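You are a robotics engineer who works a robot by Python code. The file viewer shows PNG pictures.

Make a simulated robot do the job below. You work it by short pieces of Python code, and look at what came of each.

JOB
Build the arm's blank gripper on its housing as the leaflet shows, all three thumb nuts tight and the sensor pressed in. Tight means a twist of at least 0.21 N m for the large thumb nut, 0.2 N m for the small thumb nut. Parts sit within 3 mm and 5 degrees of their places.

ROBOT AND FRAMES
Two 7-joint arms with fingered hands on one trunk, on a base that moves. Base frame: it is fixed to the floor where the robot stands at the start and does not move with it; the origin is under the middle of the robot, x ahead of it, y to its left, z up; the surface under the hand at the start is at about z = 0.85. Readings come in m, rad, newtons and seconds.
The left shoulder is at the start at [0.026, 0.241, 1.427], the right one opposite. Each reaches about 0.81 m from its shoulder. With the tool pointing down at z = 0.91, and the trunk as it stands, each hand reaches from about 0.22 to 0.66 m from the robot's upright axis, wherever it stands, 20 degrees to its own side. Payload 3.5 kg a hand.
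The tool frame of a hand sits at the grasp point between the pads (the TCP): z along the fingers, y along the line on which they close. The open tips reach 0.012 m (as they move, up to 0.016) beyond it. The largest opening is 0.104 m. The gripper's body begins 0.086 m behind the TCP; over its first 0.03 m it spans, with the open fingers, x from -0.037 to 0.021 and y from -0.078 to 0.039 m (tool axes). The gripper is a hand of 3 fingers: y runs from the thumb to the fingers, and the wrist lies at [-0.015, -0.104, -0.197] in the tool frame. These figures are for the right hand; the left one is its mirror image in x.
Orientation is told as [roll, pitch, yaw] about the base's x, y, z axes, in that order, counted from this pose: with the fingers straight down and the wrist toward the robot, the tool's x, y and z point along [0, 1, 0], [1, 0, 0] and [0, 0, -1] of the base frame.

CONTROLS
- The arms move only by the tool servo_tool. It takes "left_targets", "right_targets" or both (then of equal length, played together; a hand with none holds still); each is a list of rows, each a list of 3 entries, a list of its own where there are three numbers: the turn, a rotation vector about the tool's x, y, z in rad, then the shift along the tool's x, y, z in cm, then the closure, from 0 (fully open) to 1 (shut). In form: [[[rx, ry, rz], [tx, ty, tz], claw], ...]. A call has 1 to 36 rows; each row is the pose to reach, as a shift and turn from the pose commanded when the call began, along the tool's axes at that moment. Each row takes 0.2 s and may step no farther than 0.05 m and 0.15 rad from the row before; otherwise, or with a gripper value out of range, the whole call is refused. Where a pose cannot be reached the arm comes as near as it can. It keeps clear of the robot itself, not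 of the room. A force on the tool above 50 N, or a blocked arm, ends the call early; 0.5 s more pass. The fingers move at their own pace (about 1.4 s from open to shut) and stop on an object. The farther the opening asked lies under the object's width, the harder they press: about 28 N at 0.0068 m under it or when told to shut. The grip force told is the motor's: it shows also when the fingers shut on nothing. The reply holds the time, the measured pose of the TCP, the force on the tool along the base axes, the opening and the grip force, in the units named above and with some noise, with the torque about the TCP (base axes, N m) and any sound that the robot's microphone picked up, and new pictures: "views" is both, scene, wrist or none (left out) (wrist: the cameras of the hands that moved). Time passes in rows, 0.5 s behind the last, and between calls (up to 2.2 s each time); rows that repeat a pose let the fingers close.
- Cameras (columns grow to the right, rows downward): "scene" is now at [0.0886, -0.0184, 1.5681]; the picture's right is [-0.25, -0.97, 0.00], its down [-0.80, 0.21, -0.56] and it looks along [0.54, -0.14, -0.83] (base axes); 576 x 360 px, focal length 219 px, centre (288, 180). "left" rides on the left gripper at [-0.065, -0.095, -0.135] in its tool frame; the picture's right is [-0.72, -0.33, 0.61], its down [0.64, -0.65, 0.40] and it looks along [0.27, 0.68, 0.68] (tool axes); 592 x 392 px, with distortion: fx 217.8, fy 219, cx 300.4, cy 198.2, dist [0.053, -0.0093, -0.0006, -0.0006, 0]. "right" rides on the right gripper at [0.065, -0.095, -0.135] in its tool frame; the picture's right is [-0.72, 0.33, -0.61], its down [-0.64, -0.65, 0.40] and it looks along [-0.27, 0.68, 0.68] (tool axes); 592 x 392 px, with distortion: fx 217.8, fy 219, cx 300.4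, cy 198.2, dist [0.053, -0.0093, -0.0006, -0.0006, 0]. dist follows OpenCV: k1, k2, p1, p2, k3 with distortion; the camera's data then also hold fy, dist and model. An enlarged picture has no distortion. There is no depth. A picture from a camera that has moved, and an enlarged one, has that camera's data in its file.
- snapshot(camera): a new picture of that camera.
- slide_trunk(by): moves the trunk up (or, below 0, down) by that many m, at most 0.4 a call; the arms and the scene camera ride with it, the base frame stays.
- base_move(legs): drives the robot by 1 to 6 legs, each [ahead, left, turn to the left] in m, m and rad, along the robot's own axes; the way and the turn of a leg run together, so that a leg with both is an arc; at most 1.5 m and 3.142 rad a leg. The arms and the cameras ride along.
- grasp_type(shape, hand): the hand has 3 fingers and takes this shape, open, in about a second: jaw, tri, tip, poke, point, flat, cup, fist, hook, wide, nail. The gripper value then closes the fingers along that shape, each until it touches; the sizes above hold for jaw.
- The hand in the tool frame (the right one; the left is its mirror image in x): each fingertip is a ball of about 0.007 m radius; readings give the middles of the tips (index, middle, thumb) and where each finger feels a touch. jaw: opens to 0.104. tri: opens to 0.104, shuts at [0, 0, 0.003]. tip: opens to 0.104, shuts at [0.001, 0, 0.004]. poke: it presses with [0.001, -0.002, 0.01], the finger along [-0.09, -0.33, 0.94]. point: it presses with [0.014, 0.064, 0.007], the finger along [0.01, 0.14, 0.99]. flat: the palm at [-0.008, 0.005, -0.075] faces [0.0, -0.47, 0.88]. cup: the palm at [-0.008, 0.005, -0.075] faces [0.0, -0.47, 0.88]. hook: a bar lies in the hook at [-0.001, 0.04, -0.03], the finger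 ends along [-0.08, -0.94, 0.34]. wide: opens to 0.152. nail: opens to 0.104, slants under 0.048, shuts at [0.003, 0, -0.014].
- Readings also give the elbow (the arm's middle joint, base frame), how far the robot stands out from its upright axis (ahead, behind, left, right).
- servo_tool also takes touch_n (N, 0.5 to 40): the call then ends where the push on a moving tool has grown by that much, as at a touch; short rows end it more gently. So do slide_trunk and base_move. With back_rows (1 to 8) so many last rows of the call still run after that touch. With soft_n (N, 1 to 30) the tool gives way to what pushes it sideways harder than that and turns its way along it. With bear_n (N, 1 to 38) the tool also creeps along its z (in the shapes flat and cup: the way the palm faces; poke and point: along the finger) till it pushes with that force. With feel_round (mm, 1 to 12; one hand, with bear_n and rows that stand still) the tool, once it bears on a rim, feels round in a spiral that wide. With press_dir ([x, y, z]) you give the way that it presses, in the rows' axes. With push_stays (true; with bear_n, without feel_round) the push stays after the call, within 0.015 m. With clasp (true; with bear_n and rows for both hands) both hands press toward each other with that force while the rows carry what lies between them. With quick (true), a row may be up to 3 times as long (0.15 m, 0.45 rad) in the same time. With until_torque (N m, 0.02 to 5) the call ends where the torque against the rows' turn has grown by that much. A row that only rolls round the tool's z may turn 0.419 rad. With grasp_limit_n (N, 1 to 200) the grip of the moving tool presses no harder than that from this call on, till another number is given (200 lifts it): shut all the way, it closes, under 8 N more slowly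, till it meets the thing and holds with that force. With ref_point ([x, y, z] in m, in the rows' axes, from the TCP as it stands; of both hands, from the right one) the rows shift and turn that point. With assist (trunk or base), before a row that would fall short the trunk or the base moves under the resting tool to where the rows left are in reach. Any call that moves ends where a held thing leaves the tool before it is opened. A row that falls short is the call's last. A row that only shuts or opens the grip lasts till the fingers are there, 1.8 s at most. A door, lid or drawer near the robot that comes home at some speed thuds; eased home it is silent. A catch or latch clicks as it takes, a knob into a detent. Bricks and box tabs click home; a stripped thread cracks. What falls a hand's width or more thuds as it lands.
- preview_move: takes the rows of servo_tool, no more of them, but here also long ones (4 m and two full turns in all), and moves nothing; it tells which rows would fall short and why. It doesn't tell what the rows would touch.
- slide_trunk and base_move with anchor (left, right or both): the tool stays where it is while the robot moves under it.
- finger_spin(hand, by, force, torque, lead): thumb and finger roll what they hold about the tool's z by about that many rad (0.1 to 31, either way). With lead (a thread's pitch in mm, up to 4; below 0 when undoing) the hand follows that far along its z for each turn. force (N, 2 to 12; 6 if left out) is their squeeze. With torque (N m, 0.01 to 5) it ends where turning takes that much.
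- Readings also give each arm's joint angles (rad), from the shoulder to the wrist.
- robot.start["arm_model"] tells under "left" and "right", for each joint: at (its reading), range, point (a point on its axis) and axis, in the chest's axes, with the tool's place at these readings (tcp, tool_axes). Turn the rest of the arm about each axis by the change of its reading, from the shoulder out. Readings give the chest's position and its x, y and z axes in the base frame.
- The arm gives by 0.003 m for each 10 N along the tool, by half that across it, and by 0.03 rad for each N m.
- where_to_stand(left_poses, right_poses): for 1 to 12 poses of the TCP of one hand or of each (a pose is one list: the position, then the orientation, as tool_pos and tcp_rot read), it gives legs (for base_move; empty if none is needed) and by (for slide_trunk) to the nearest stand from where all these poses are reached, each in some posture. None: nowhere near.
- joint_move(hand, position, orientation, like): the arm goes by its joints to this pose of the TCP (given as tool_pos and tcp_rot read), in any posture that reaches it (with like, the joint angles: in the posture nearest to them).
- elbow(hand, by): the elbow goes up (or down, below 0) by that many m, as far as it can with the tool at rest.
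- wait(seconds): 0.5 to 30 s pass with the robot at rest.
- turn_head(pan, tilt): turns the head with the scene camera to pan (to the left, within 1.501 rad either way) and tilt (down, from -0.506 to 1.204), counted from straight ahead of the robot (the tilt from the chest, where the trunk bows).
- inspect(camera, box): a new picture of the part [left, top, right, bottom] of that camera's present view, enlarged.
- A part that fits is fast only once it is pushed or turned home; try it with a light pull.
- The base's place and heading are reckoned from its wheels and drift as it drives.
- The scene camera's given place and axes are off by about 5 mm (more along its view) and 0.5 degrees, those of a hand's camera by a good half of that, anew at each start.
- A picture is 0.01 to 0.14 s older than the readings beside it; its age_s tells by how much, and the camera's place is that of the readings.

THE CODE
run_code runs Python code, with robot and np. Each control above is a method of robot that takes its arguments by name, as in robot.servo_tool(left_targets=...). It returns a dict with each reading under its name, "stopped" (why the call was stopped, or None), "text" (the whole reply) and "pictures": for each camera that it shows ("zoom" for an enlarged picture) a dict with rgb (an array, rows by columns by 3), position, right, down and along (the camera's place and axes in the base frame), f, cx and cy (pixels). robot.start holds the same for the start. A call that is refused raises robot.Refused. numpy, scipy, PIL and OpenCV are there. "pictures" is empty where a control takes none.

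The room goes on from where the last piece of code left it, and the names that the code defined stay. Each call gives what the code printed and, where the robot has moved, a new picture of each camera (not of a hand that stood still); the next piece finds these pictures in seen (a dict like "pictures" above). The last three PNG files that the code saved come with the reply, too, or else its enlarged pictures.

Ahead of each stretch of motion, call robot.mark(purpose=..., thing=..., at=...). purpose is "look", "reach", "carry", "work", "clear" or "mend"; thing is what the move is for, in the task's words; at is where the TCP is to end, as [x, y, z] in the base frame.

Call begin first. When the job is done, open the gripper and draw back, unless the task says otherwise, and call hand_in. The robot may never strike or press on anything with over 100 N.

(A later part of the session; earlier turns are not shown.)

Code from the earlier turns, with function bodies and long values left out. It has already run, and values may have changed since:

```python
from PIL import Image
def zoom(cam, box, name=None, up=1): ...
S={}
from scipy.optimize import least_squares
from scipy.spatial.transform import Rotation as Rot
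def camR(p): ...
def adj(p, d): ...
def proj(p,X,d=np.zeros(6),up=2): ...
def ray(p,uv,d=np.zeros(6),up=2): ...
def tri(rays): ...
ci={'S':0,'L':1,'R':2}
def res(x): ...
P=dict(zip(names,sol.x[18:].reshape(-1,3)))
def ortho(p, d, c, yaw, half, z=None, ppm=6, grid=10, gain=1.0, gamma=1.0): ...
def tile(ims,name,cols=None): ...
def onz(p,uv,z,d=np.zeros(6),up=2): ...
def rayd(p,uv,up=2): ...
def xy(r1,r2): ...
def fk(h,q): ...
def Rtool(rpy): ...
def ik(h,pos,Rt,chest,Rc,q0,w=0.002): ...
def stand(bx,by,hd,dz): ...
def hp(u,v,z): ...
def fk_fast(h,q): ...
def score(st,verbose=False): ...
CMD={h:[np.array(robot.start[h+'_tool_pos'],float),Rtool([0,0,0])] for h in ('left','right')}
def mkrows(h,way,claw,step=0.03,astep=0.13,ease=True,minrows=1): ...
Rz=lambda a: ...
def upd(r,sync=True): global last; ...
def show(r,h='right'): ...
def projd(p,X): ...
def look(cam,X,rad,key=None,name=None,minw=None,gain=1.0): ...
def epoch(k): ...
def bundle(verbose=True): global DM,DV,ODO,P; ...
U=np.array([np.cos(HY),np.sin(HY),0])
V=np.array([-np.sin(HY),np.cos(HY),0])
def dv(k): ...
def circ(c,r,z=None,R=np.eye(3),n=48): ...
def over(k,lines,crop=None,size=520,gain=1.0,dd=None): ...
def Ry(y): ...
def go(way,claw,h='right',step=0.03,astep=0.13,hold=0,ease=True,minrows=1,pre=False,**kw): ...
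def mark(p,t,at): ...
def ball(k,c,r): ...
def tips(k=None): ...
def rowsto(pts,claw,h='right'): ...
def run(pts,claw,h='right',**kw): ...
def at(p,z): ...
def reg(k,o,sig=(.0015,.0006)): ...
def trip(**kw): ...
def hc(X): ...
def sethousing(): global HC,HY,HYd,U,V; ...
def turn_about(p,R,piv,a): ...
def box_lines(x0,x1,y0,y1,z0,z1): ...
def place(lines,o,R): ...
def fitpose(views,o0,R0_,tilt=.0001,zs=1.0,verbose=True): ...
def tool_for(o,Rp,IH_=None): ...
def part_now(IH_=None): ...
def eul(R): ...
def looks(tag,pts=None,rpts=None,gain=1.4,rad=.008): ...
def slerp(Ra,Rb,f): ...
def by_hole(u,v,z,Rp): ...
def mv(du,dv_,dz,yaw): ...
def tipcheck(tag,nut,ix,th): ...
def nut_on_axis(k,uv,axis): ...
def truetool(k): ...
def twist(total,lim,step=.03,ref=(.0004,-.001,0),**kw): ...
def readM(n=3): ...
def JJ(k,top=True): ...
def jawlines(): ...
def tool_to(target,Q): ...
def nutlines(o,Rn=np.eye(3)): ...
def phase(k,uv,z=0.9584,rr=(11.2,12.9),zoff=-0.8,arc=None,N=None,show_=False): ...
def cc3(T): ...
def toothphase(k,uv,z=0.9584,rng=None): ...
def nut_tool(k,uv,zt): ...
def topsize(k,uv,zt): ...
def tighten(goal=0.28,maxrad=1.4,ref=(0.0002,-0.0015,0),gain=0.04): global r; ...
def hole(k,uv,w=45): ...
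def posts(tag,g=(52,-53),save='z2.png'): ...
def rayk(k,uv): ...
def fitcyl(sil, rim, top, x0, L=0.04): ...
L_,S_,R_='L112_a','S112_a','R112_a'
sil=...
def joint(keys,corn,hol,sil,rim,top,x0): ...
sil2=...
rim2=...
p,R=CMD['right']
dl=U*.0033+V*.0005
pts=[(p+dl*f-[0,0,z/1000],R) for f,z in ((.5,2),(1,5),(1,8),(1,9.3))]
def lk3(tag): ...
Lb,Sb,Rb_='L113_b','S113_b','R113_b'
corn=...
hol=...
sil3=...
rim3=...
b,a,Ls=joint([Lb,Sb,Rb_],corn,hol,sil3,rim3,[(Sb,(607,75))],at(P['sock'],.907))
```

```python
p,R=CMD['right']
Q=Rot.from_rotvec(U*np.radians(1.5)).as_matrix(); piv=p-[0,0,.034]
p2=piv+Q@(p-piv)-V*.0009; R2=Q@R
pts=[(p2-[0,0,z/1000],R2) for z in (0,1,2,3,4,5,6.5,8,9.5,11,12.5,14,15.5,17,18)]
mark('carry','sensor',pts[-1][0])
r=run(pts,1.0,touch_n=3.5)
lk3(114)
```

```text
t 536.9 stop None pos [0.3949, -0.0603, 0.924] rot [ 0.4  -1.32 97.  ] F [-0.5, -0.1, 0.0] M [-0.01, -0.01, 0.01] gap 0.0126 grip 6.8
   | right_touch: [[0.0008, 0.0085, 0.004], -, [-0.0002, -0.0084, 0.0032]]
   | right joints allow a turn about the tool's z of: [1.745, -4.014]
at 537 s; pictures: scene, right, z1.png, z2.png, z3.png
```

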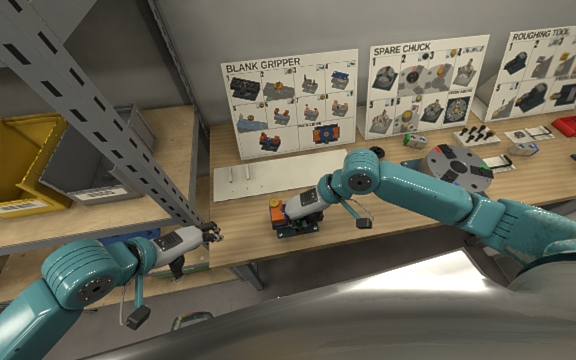

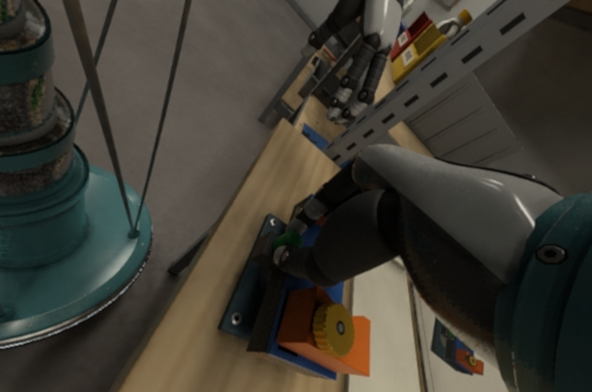

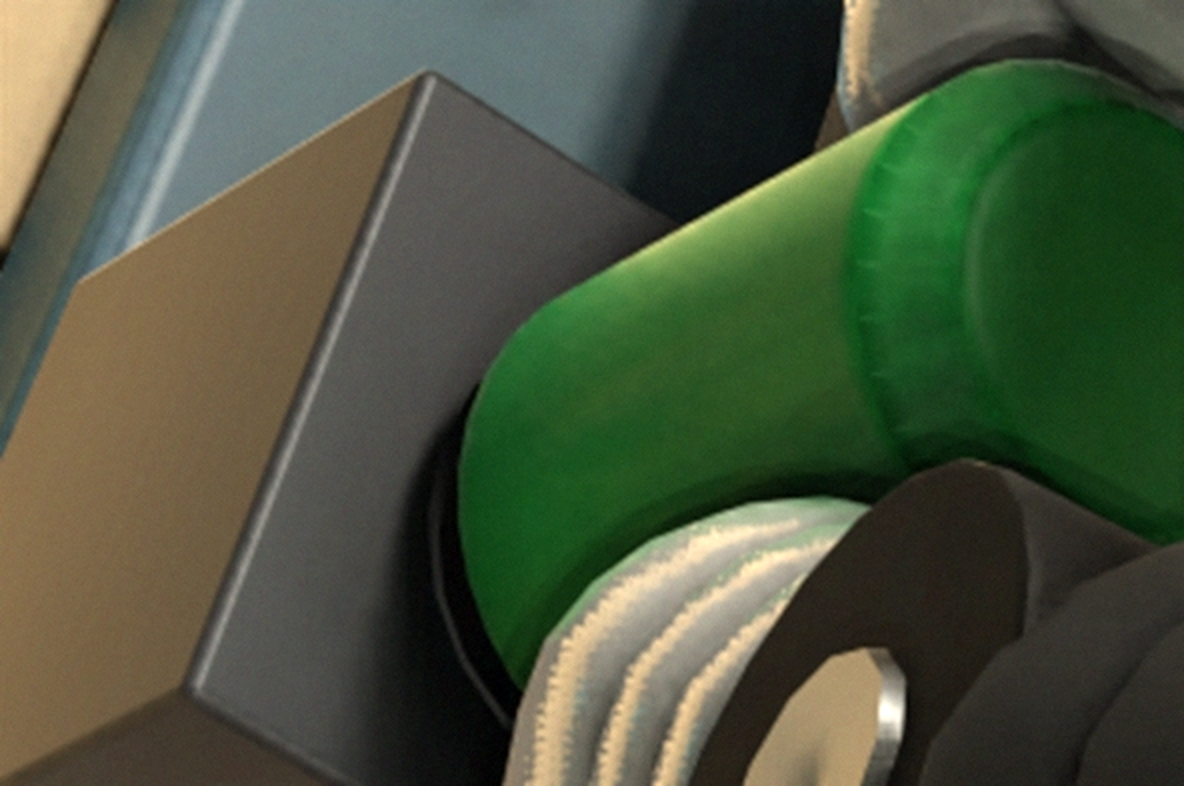

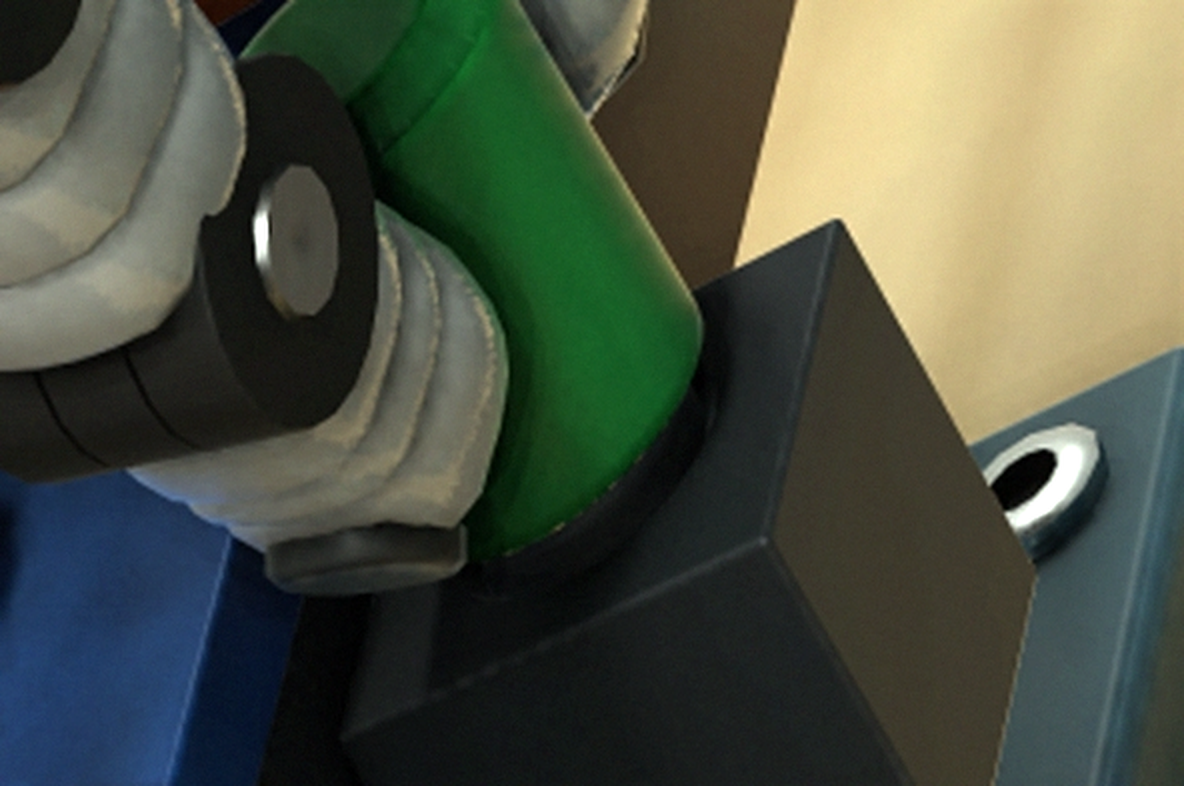

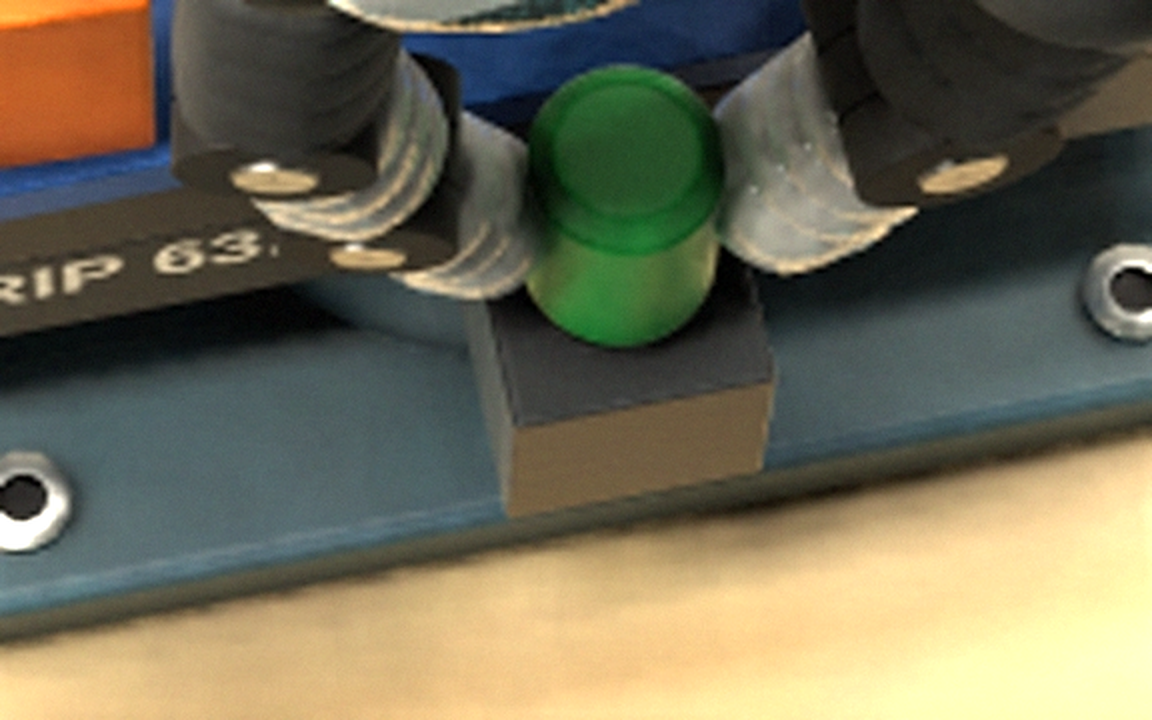

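```python
p,R=CMD['right']
pts=[(p-[0,0,z/1000],R) for z in (0,0,0.7,1.4,2.1,2.8,3.5,4.2,4.9,5.6,6.3,7,7.7)]
mark('work','sensor',p-[0,0,.003])
r=run(pts,1.0,touch_n=11,grasp_limit_n=14)
print(r['text'][-600:])
lk3(115)
```

```text
t 540.3 stop stopped in row 13 (right hand): the force on the tool changed by as much as was asked; the commanded pose now lies on the row's line, as far along as the tool got pos [0.3951, -0.0605, 0.921] rot [ 0.4  -1.32 97.  ] F [-0.7, 0.1, 2.8] M [0.0, 0.0, 0.04] gap 0.0122 grip 13.6
   | right_touch: [[0.0015, 0.0085, 0.0039], -, [-0.0006, -0.0076, 0.0028]]
   | right joints allow a turn about the tool's z of: [1.745, -4.014]
   | heard: snap
   | stopped in row 13 (right hand): the force on the tool changed by as much as was asked; the commanded pose now lies on the row's line, as far along as the tool got
24, 1.028, -1.107, -0.456]
right_elbow: [0.3247, -0.4304, 1.0953]
right joints allow a turn about the tool's z of: [1.745, -4.014]
trunk travel left (down, up): [-0.409, 0.345]
robot x, y, heading: [0.0708, -0.0597, 0.299]
stands out: [0.362, 0.24, 0.523, 0.503]
chest position: [0.0903, -0.0526, 1.3139]
chest axes: [[0.9545, 0.2926, -0.057], [-0.2931, 0.9561, 0.0], [0.0545, 0.0167, 0.9984]]
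head pan, tilt: [-0.255, 0.981]
heard: snap
stopped in row 13 (right hand): the force on the tool changed by as much as was asked; the commanded pose now lies on the row's line, as far along as the tool got
at 540 s; pictures: scene, right, z1.png, z2.png, z3.png
```

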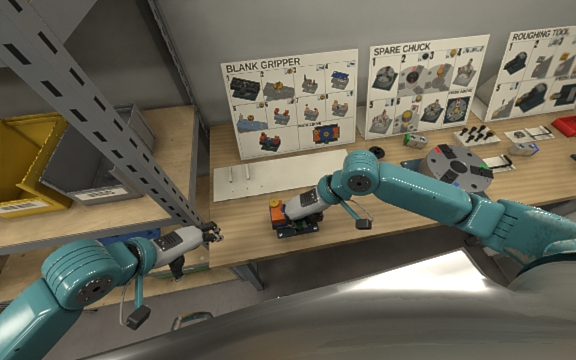

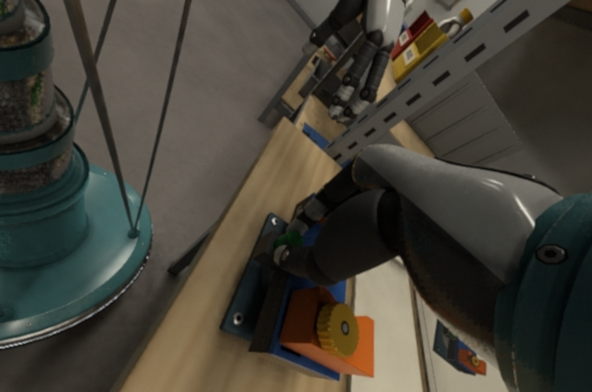

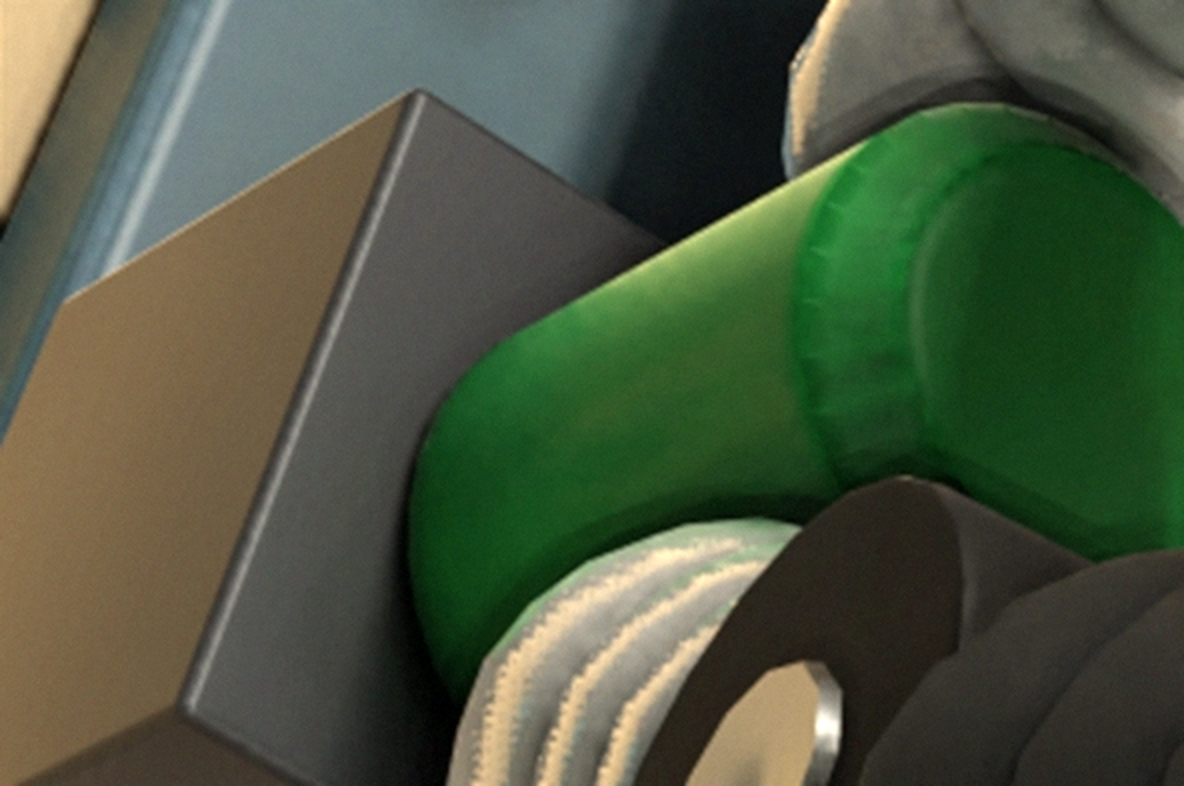

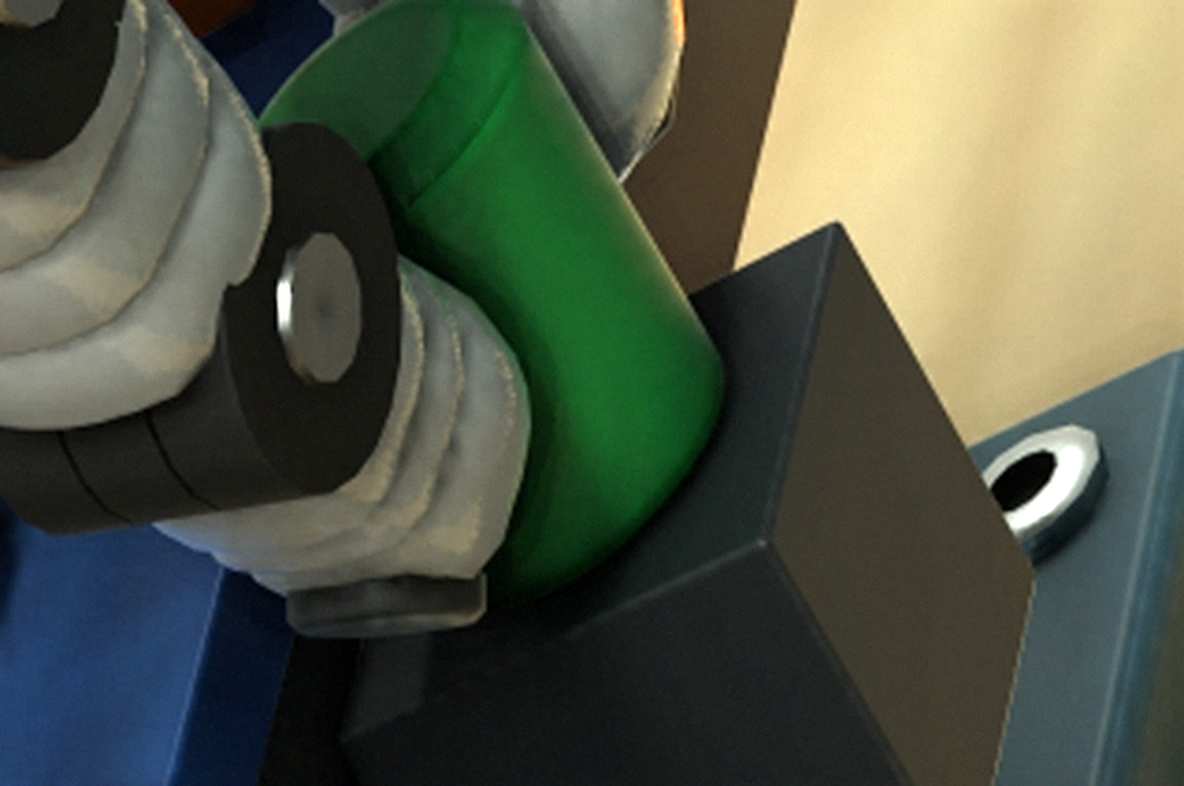

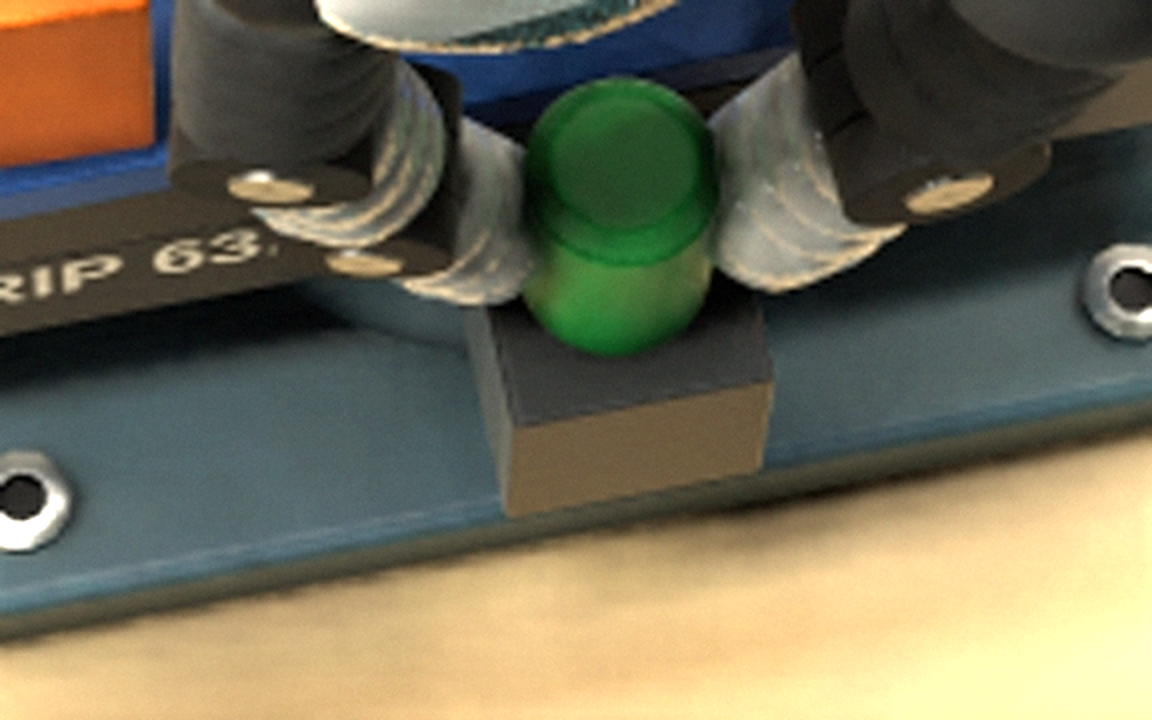

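```python
p,R=CMD['right']
pts=[(p+[0,0,z/1000],R) for z in (.5,1,1.5,2,2,2)]
mark('work','sensor',p+[0,0,.002])
r=run(pts,1.0,touch_n=5.5)
print(r.get('right_mean force'))
lk3(116)
```

```text
t 541.6 stop None pos [0.3951, -0.0605, 0.9215] rot [ 0.4  -1.32 97.  ] F [0.5, 0.9, -2.4] M [0.06, 0.01, -0.01] gap 0.012 grip 14.4
   | right_touch: [[0.0012, 0.0082, 0.0034], -, [-0.0003, -0.0087, 0.0031]]
   | right joints allow a turn about the tool's z of: [1.745, -4.014]
[0.02, 0.57, -2.27]
at 542 s; pictures: scene, z1.png, z2.png, z3.png
```

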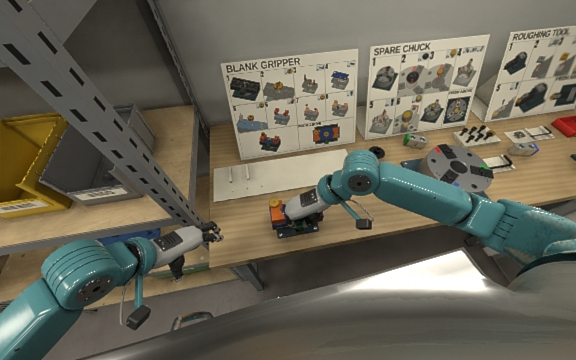

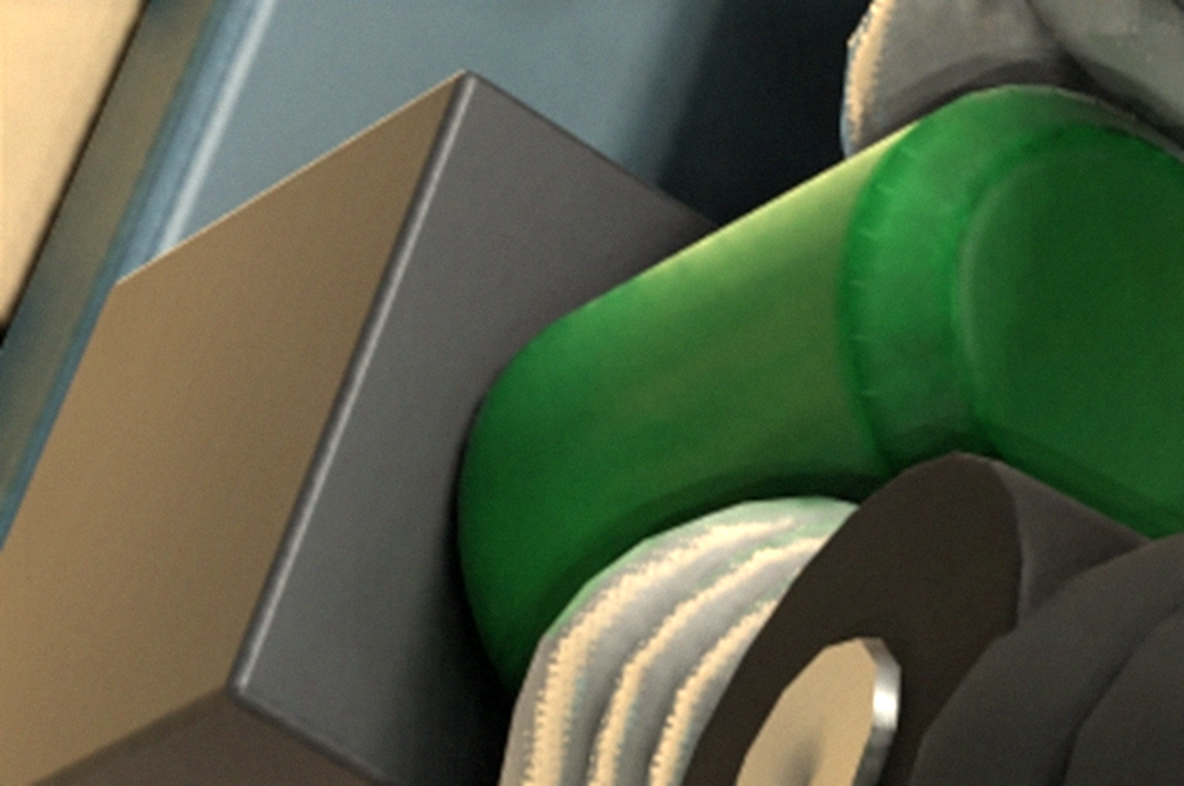

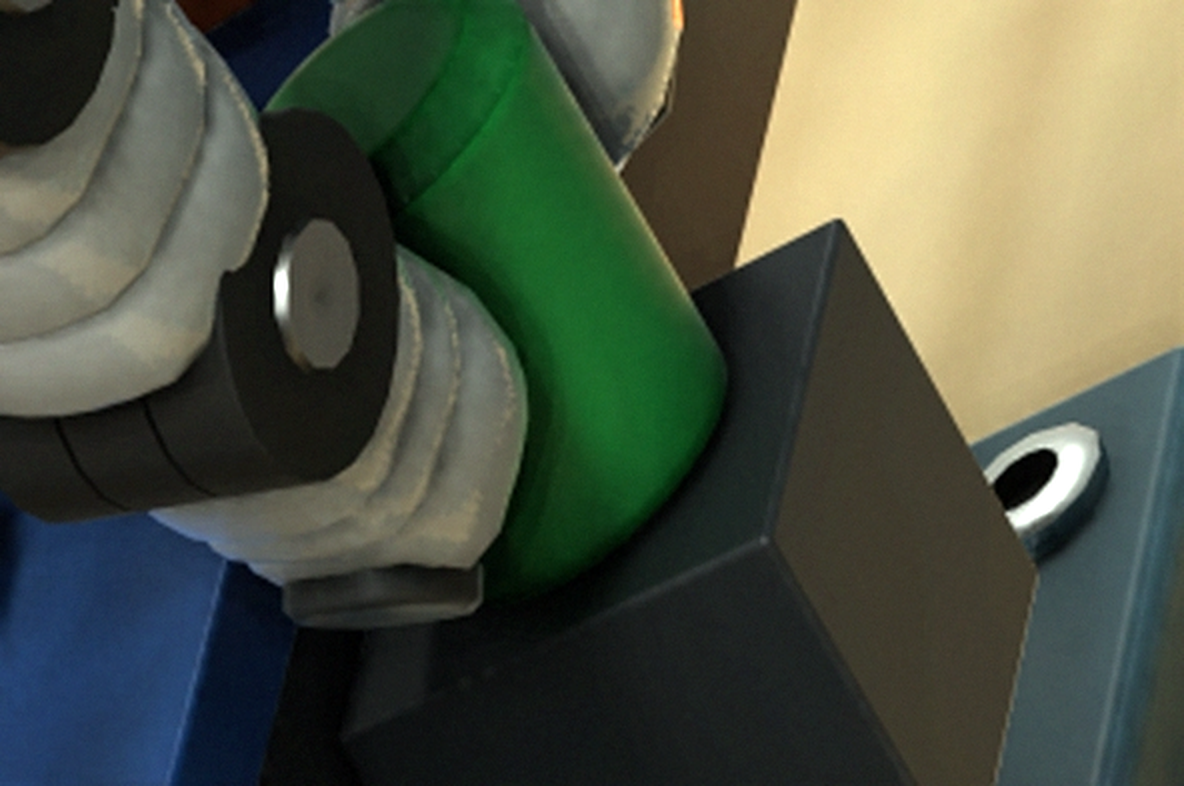

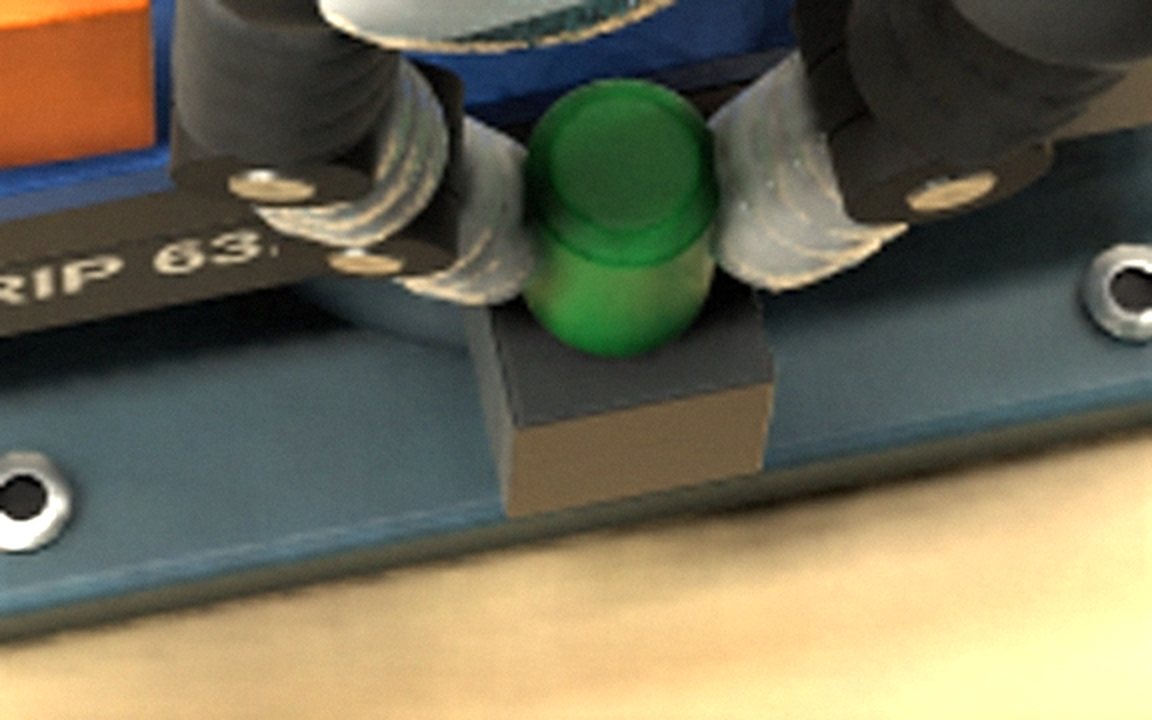

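```python
p,R=CMD['right']
end=hp(-45,-140,1.04); Re=Ry(90)
rows=rowsto([(p,R)],0.77,'right')
rows+=rowsto([(p+[0,0,.006],R),(p-U*.001+[0,0,.018],R),(p-U*.003+[0,0,.036],R),(p-U*.006+[0,0,.058],R)],0.77,'right')
p1=p-U*.006+[0,0,.058]
sv=CMD['right']; CMD['right']=[p1,R]
rr=mkrows('right',[(at(p1-V*.015,1.015),R),(end,Re)],(0.77,0.0),step=.028)
CMD['right']=sv
for w,t,c in rr: rows+=rowsto([(p1+R@np.array(t)/100,R@Rot.from_rotvec(w).as_matrix())],c,'right')
t=robot.preview_move(right_targets=rows)['text']; print(len(rows),t,[round(x[2],2) for x in rows])
if 'every row is in reach' in t:
    mark('clear','sensor',end)
    r=upd(robot.servo_tool(right_targets=rows)); show(r)
    posts(117,(55.2,-53.5),save='z3.png')
    ap=[hp(29,70,.96),hp(-29,-70,.96),hp(-29,70,.89),hp(-52,0,.89),hp(29,-70,.96),hp(-29,-70,.89)]
    look('right',ap,.008,'R117_a','z1.png',gain=1.5); look('left',ap,.008,'L117_a','z2.png',gain=1.5)
```

```text
12 every row is in reach
right fingertips at the last pose, as now bent (base frame): [[0.42, -0.187, 1.036], [0.428, -0.202, 1.098], [0.421, -0.212, 1.037]] [0.77, 0.77, 0.77, 0.77, 0.77, 0.67, 0.48, 0.29, 0.1, 0.0, 0.0, 0.0]
t 545.3 stop None pos [0.4209, -0.2009, 1.0405] rot [-0.23  0.   90.01] F [0.3, -0.2, -0.9] M [0.04, 0.01, -0.02] gap 0.0988 grip 0.0
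   | right joints allow a turn about the tool's z of: [0.175, -3.491]
117 centre [ -0.07  -0.02 928.5 ] left [ 15.37  55.14 958.4 ] right [-15.1 -53.6 958.4]
at 545 s; pictures: scene, right, z3.png, z1.png, z2.png
```

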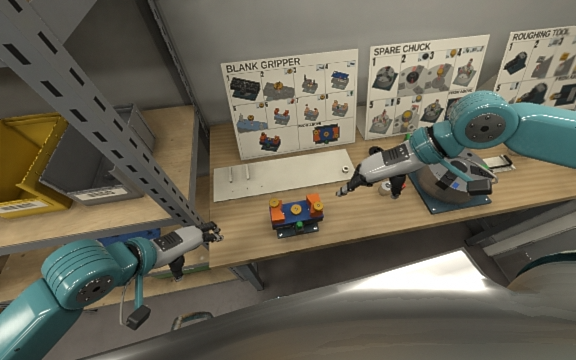

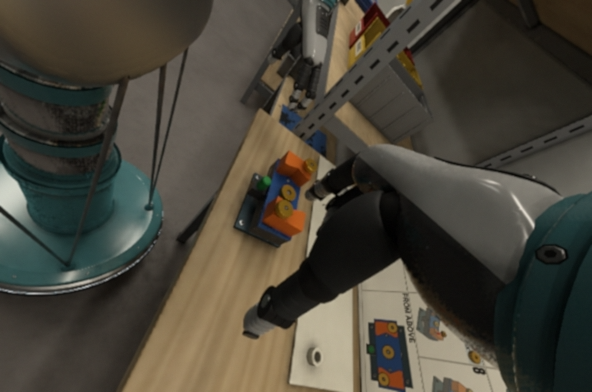

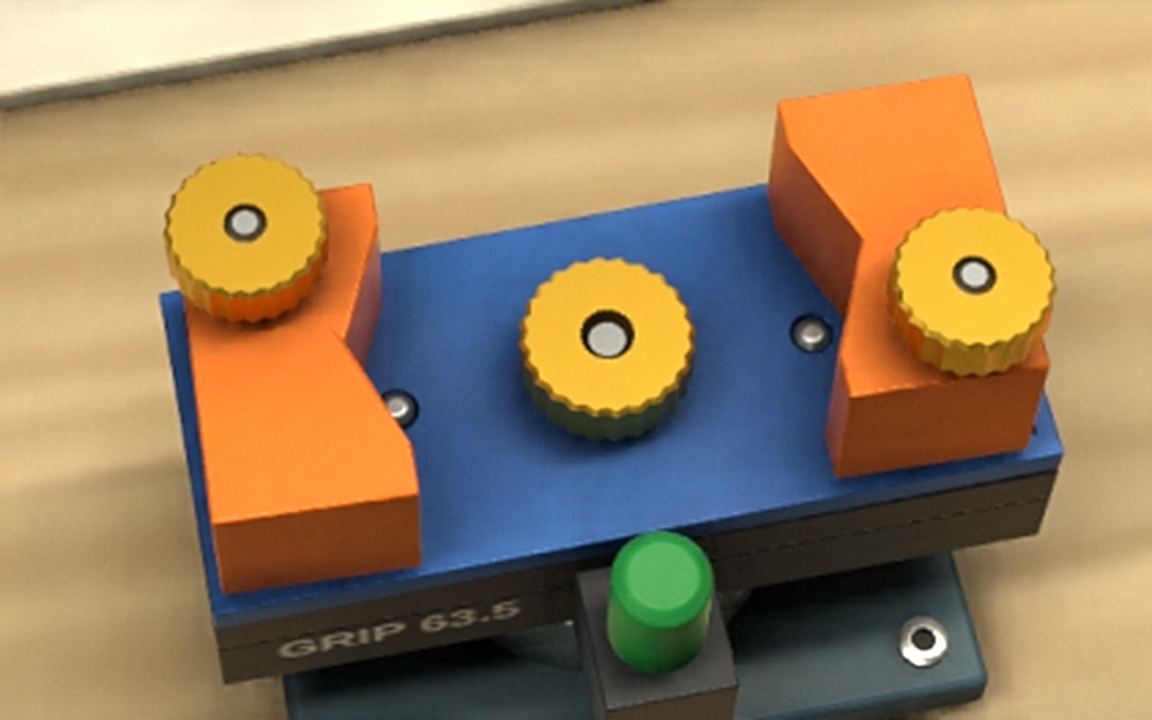

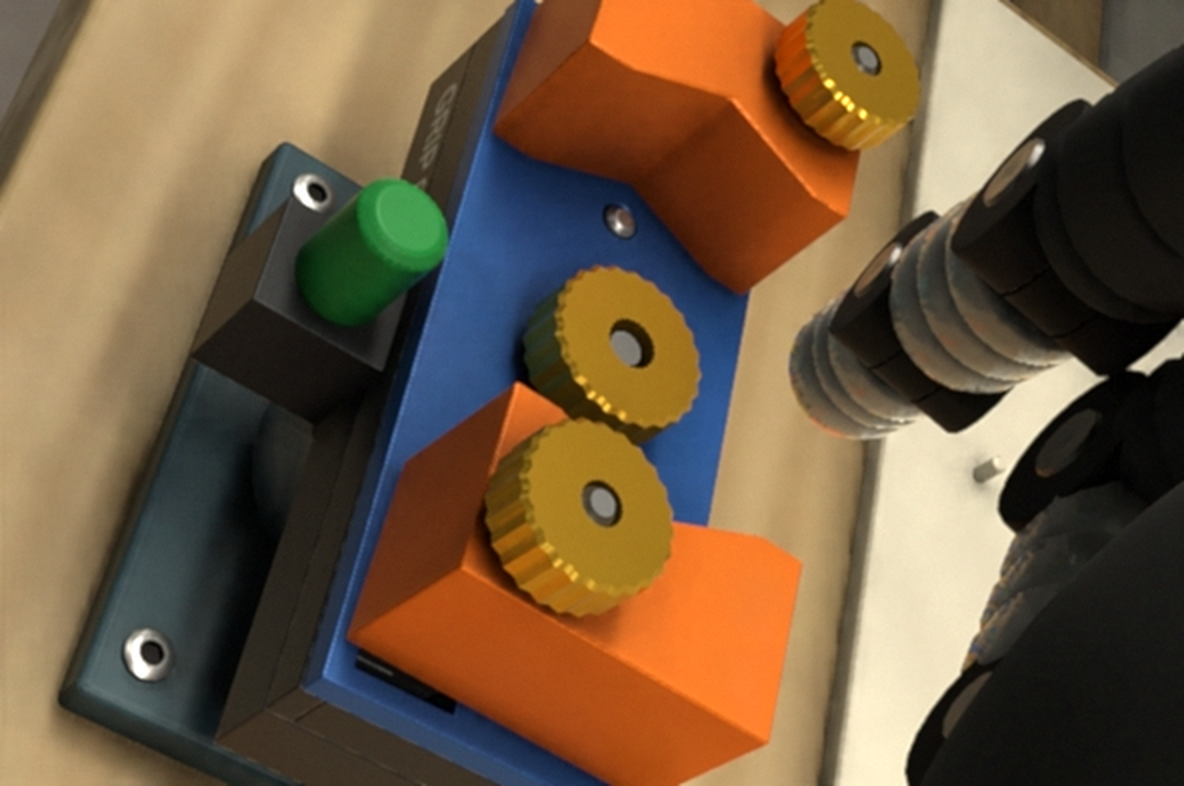

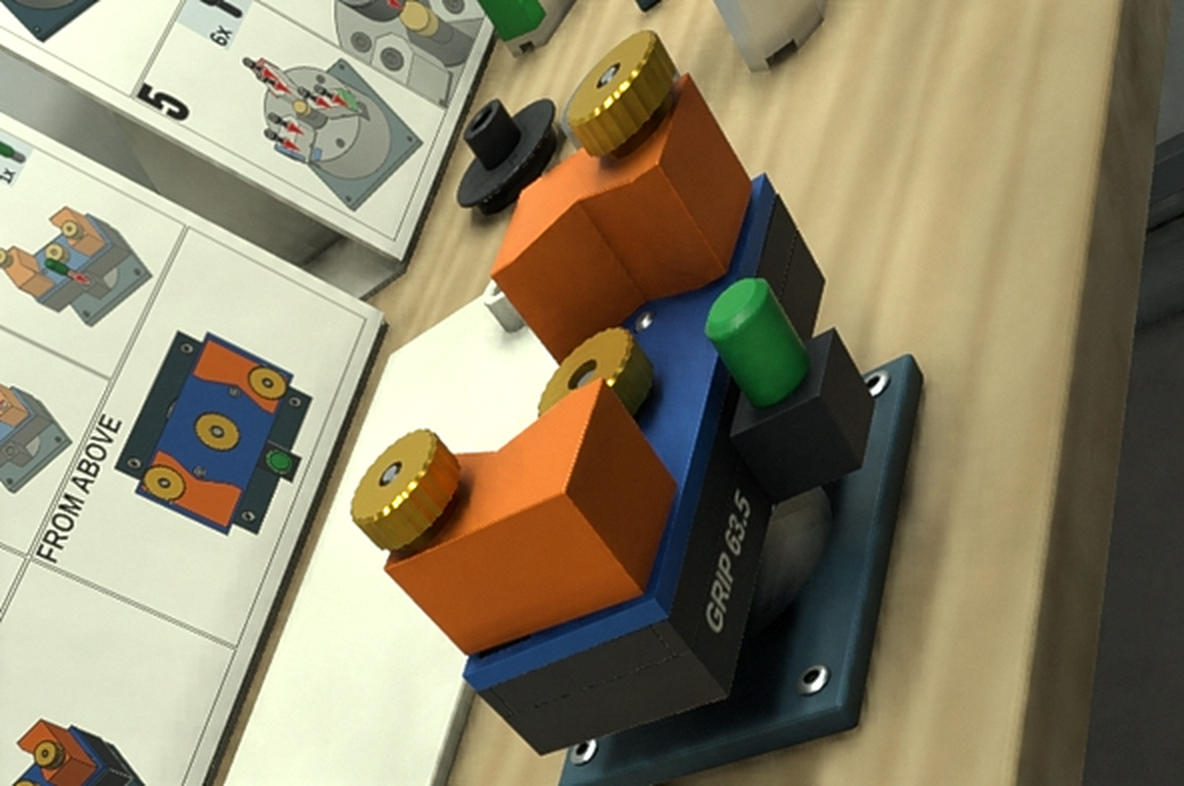

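```python
k='S117_h'
for n,uv in dict(LA=(213,522),LB=(417,493),LC=(371,184),RA=(779,102),RB=(968,74),RC=(848,397),RD=(1046,365)).items():
    print(n,np.round(hc(onz(S[k],uv,.9455,DM[0])),1))
DV['L117']=DM[1]*1
X,e=trip(S117_h=(662,572),L117_a=(738,304)); print('sensor top',hc(X),e)
# side by side of the nuts before and after the slider mend
def crop(k,X,s=140):
    c=proj(S[k],X,DM[0]); im=Image.fromarray((np.clip(S[k]['rgb']/255.*1.4,0,1)*255).astype('uint8')); im=im.resize((im.width*2,im.height*2),Image.LANCZOS)
    return im.crop((int(c[0]-s*.75),int(c[1]-s*.75),int(c[0]+s*.75),int(c[1]+s*.75))).resize((380,380),Image.LANCZOS)
W=Image.new('RGB',(1140,760))
for j,(k,l,r_) in enumerate((('S100_h',50.1,-52),('S117_h',55.1,-53.6))):
    for i,X in enumerate((hp(15.4,l,.9584),P['nutTop'],hp(-15.1,r_,.9584))): W.paste(crop(k,X),(380*i,380*j))
W.save('z1.png')
s0=robot.start['pictures']['scene']['rgb']; s1=robot.snapshot(camera='scene')['pictures']['scene']['rgb']
Image.fromarray(np.vstack([s0,s1])).resize((1152,1440),Image.LANCZOS).save('z2.png')
```

```text
LA [-27.2  67.5 945.5]
LB [-28.5  36.3 945.5]
LC [ 25.3  33.8 945.5]
RA [ 27.4 -34.  945.5]
RB [ 26.5 -65.6 945.5]
RC [-25.6 -32.1 945.5]
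RD [-26.3 -63.6 945.5]
sensor top [-40.32  -0.35 924.64] [2.5, 1.9]
at 545 s; pictures: z1.png, z2.png
```

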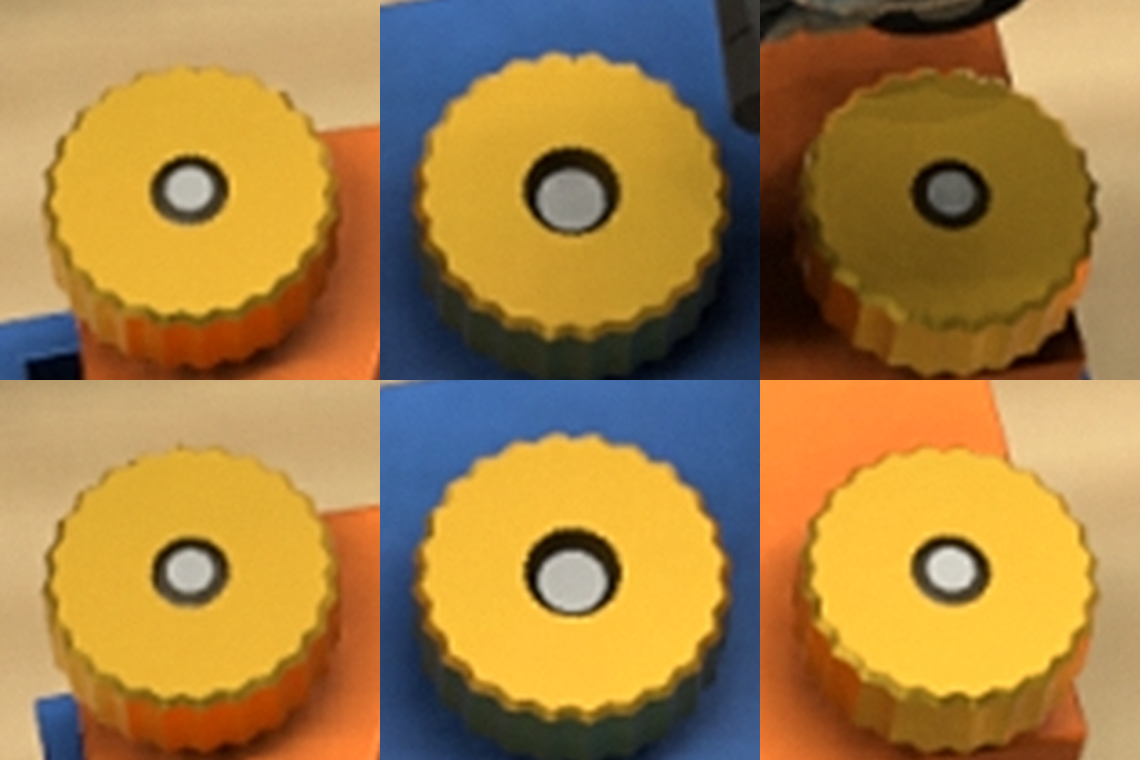

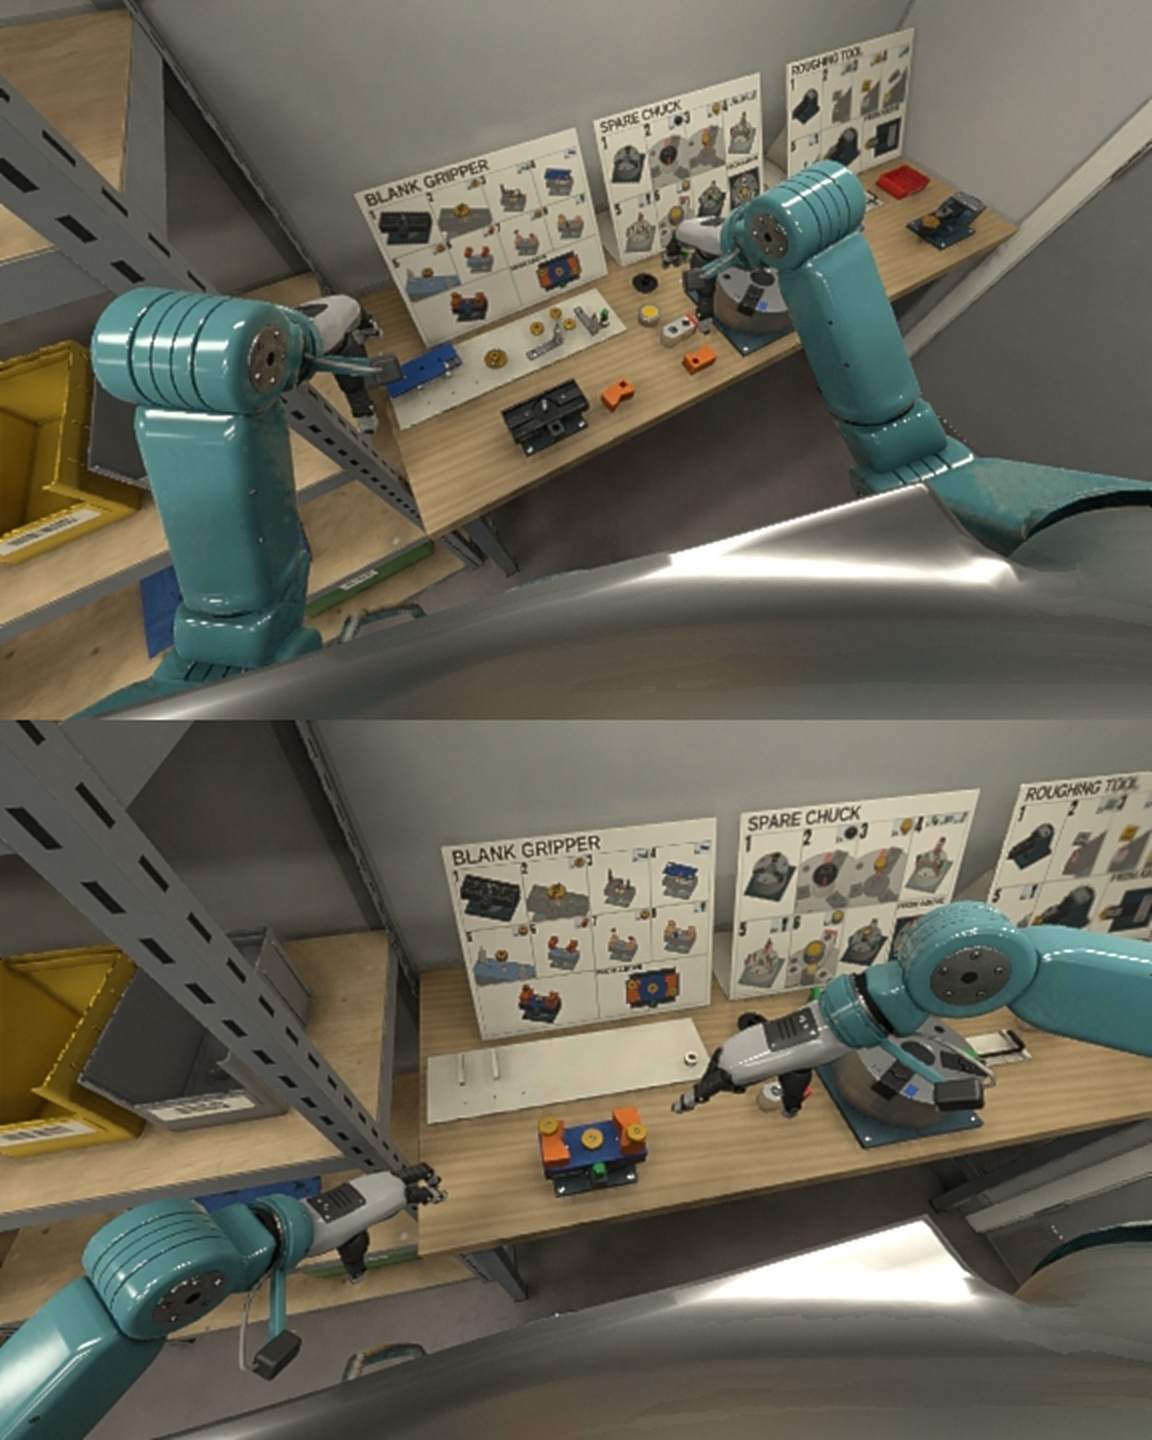

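Request:
hand_in()

```text
Handed in.
```

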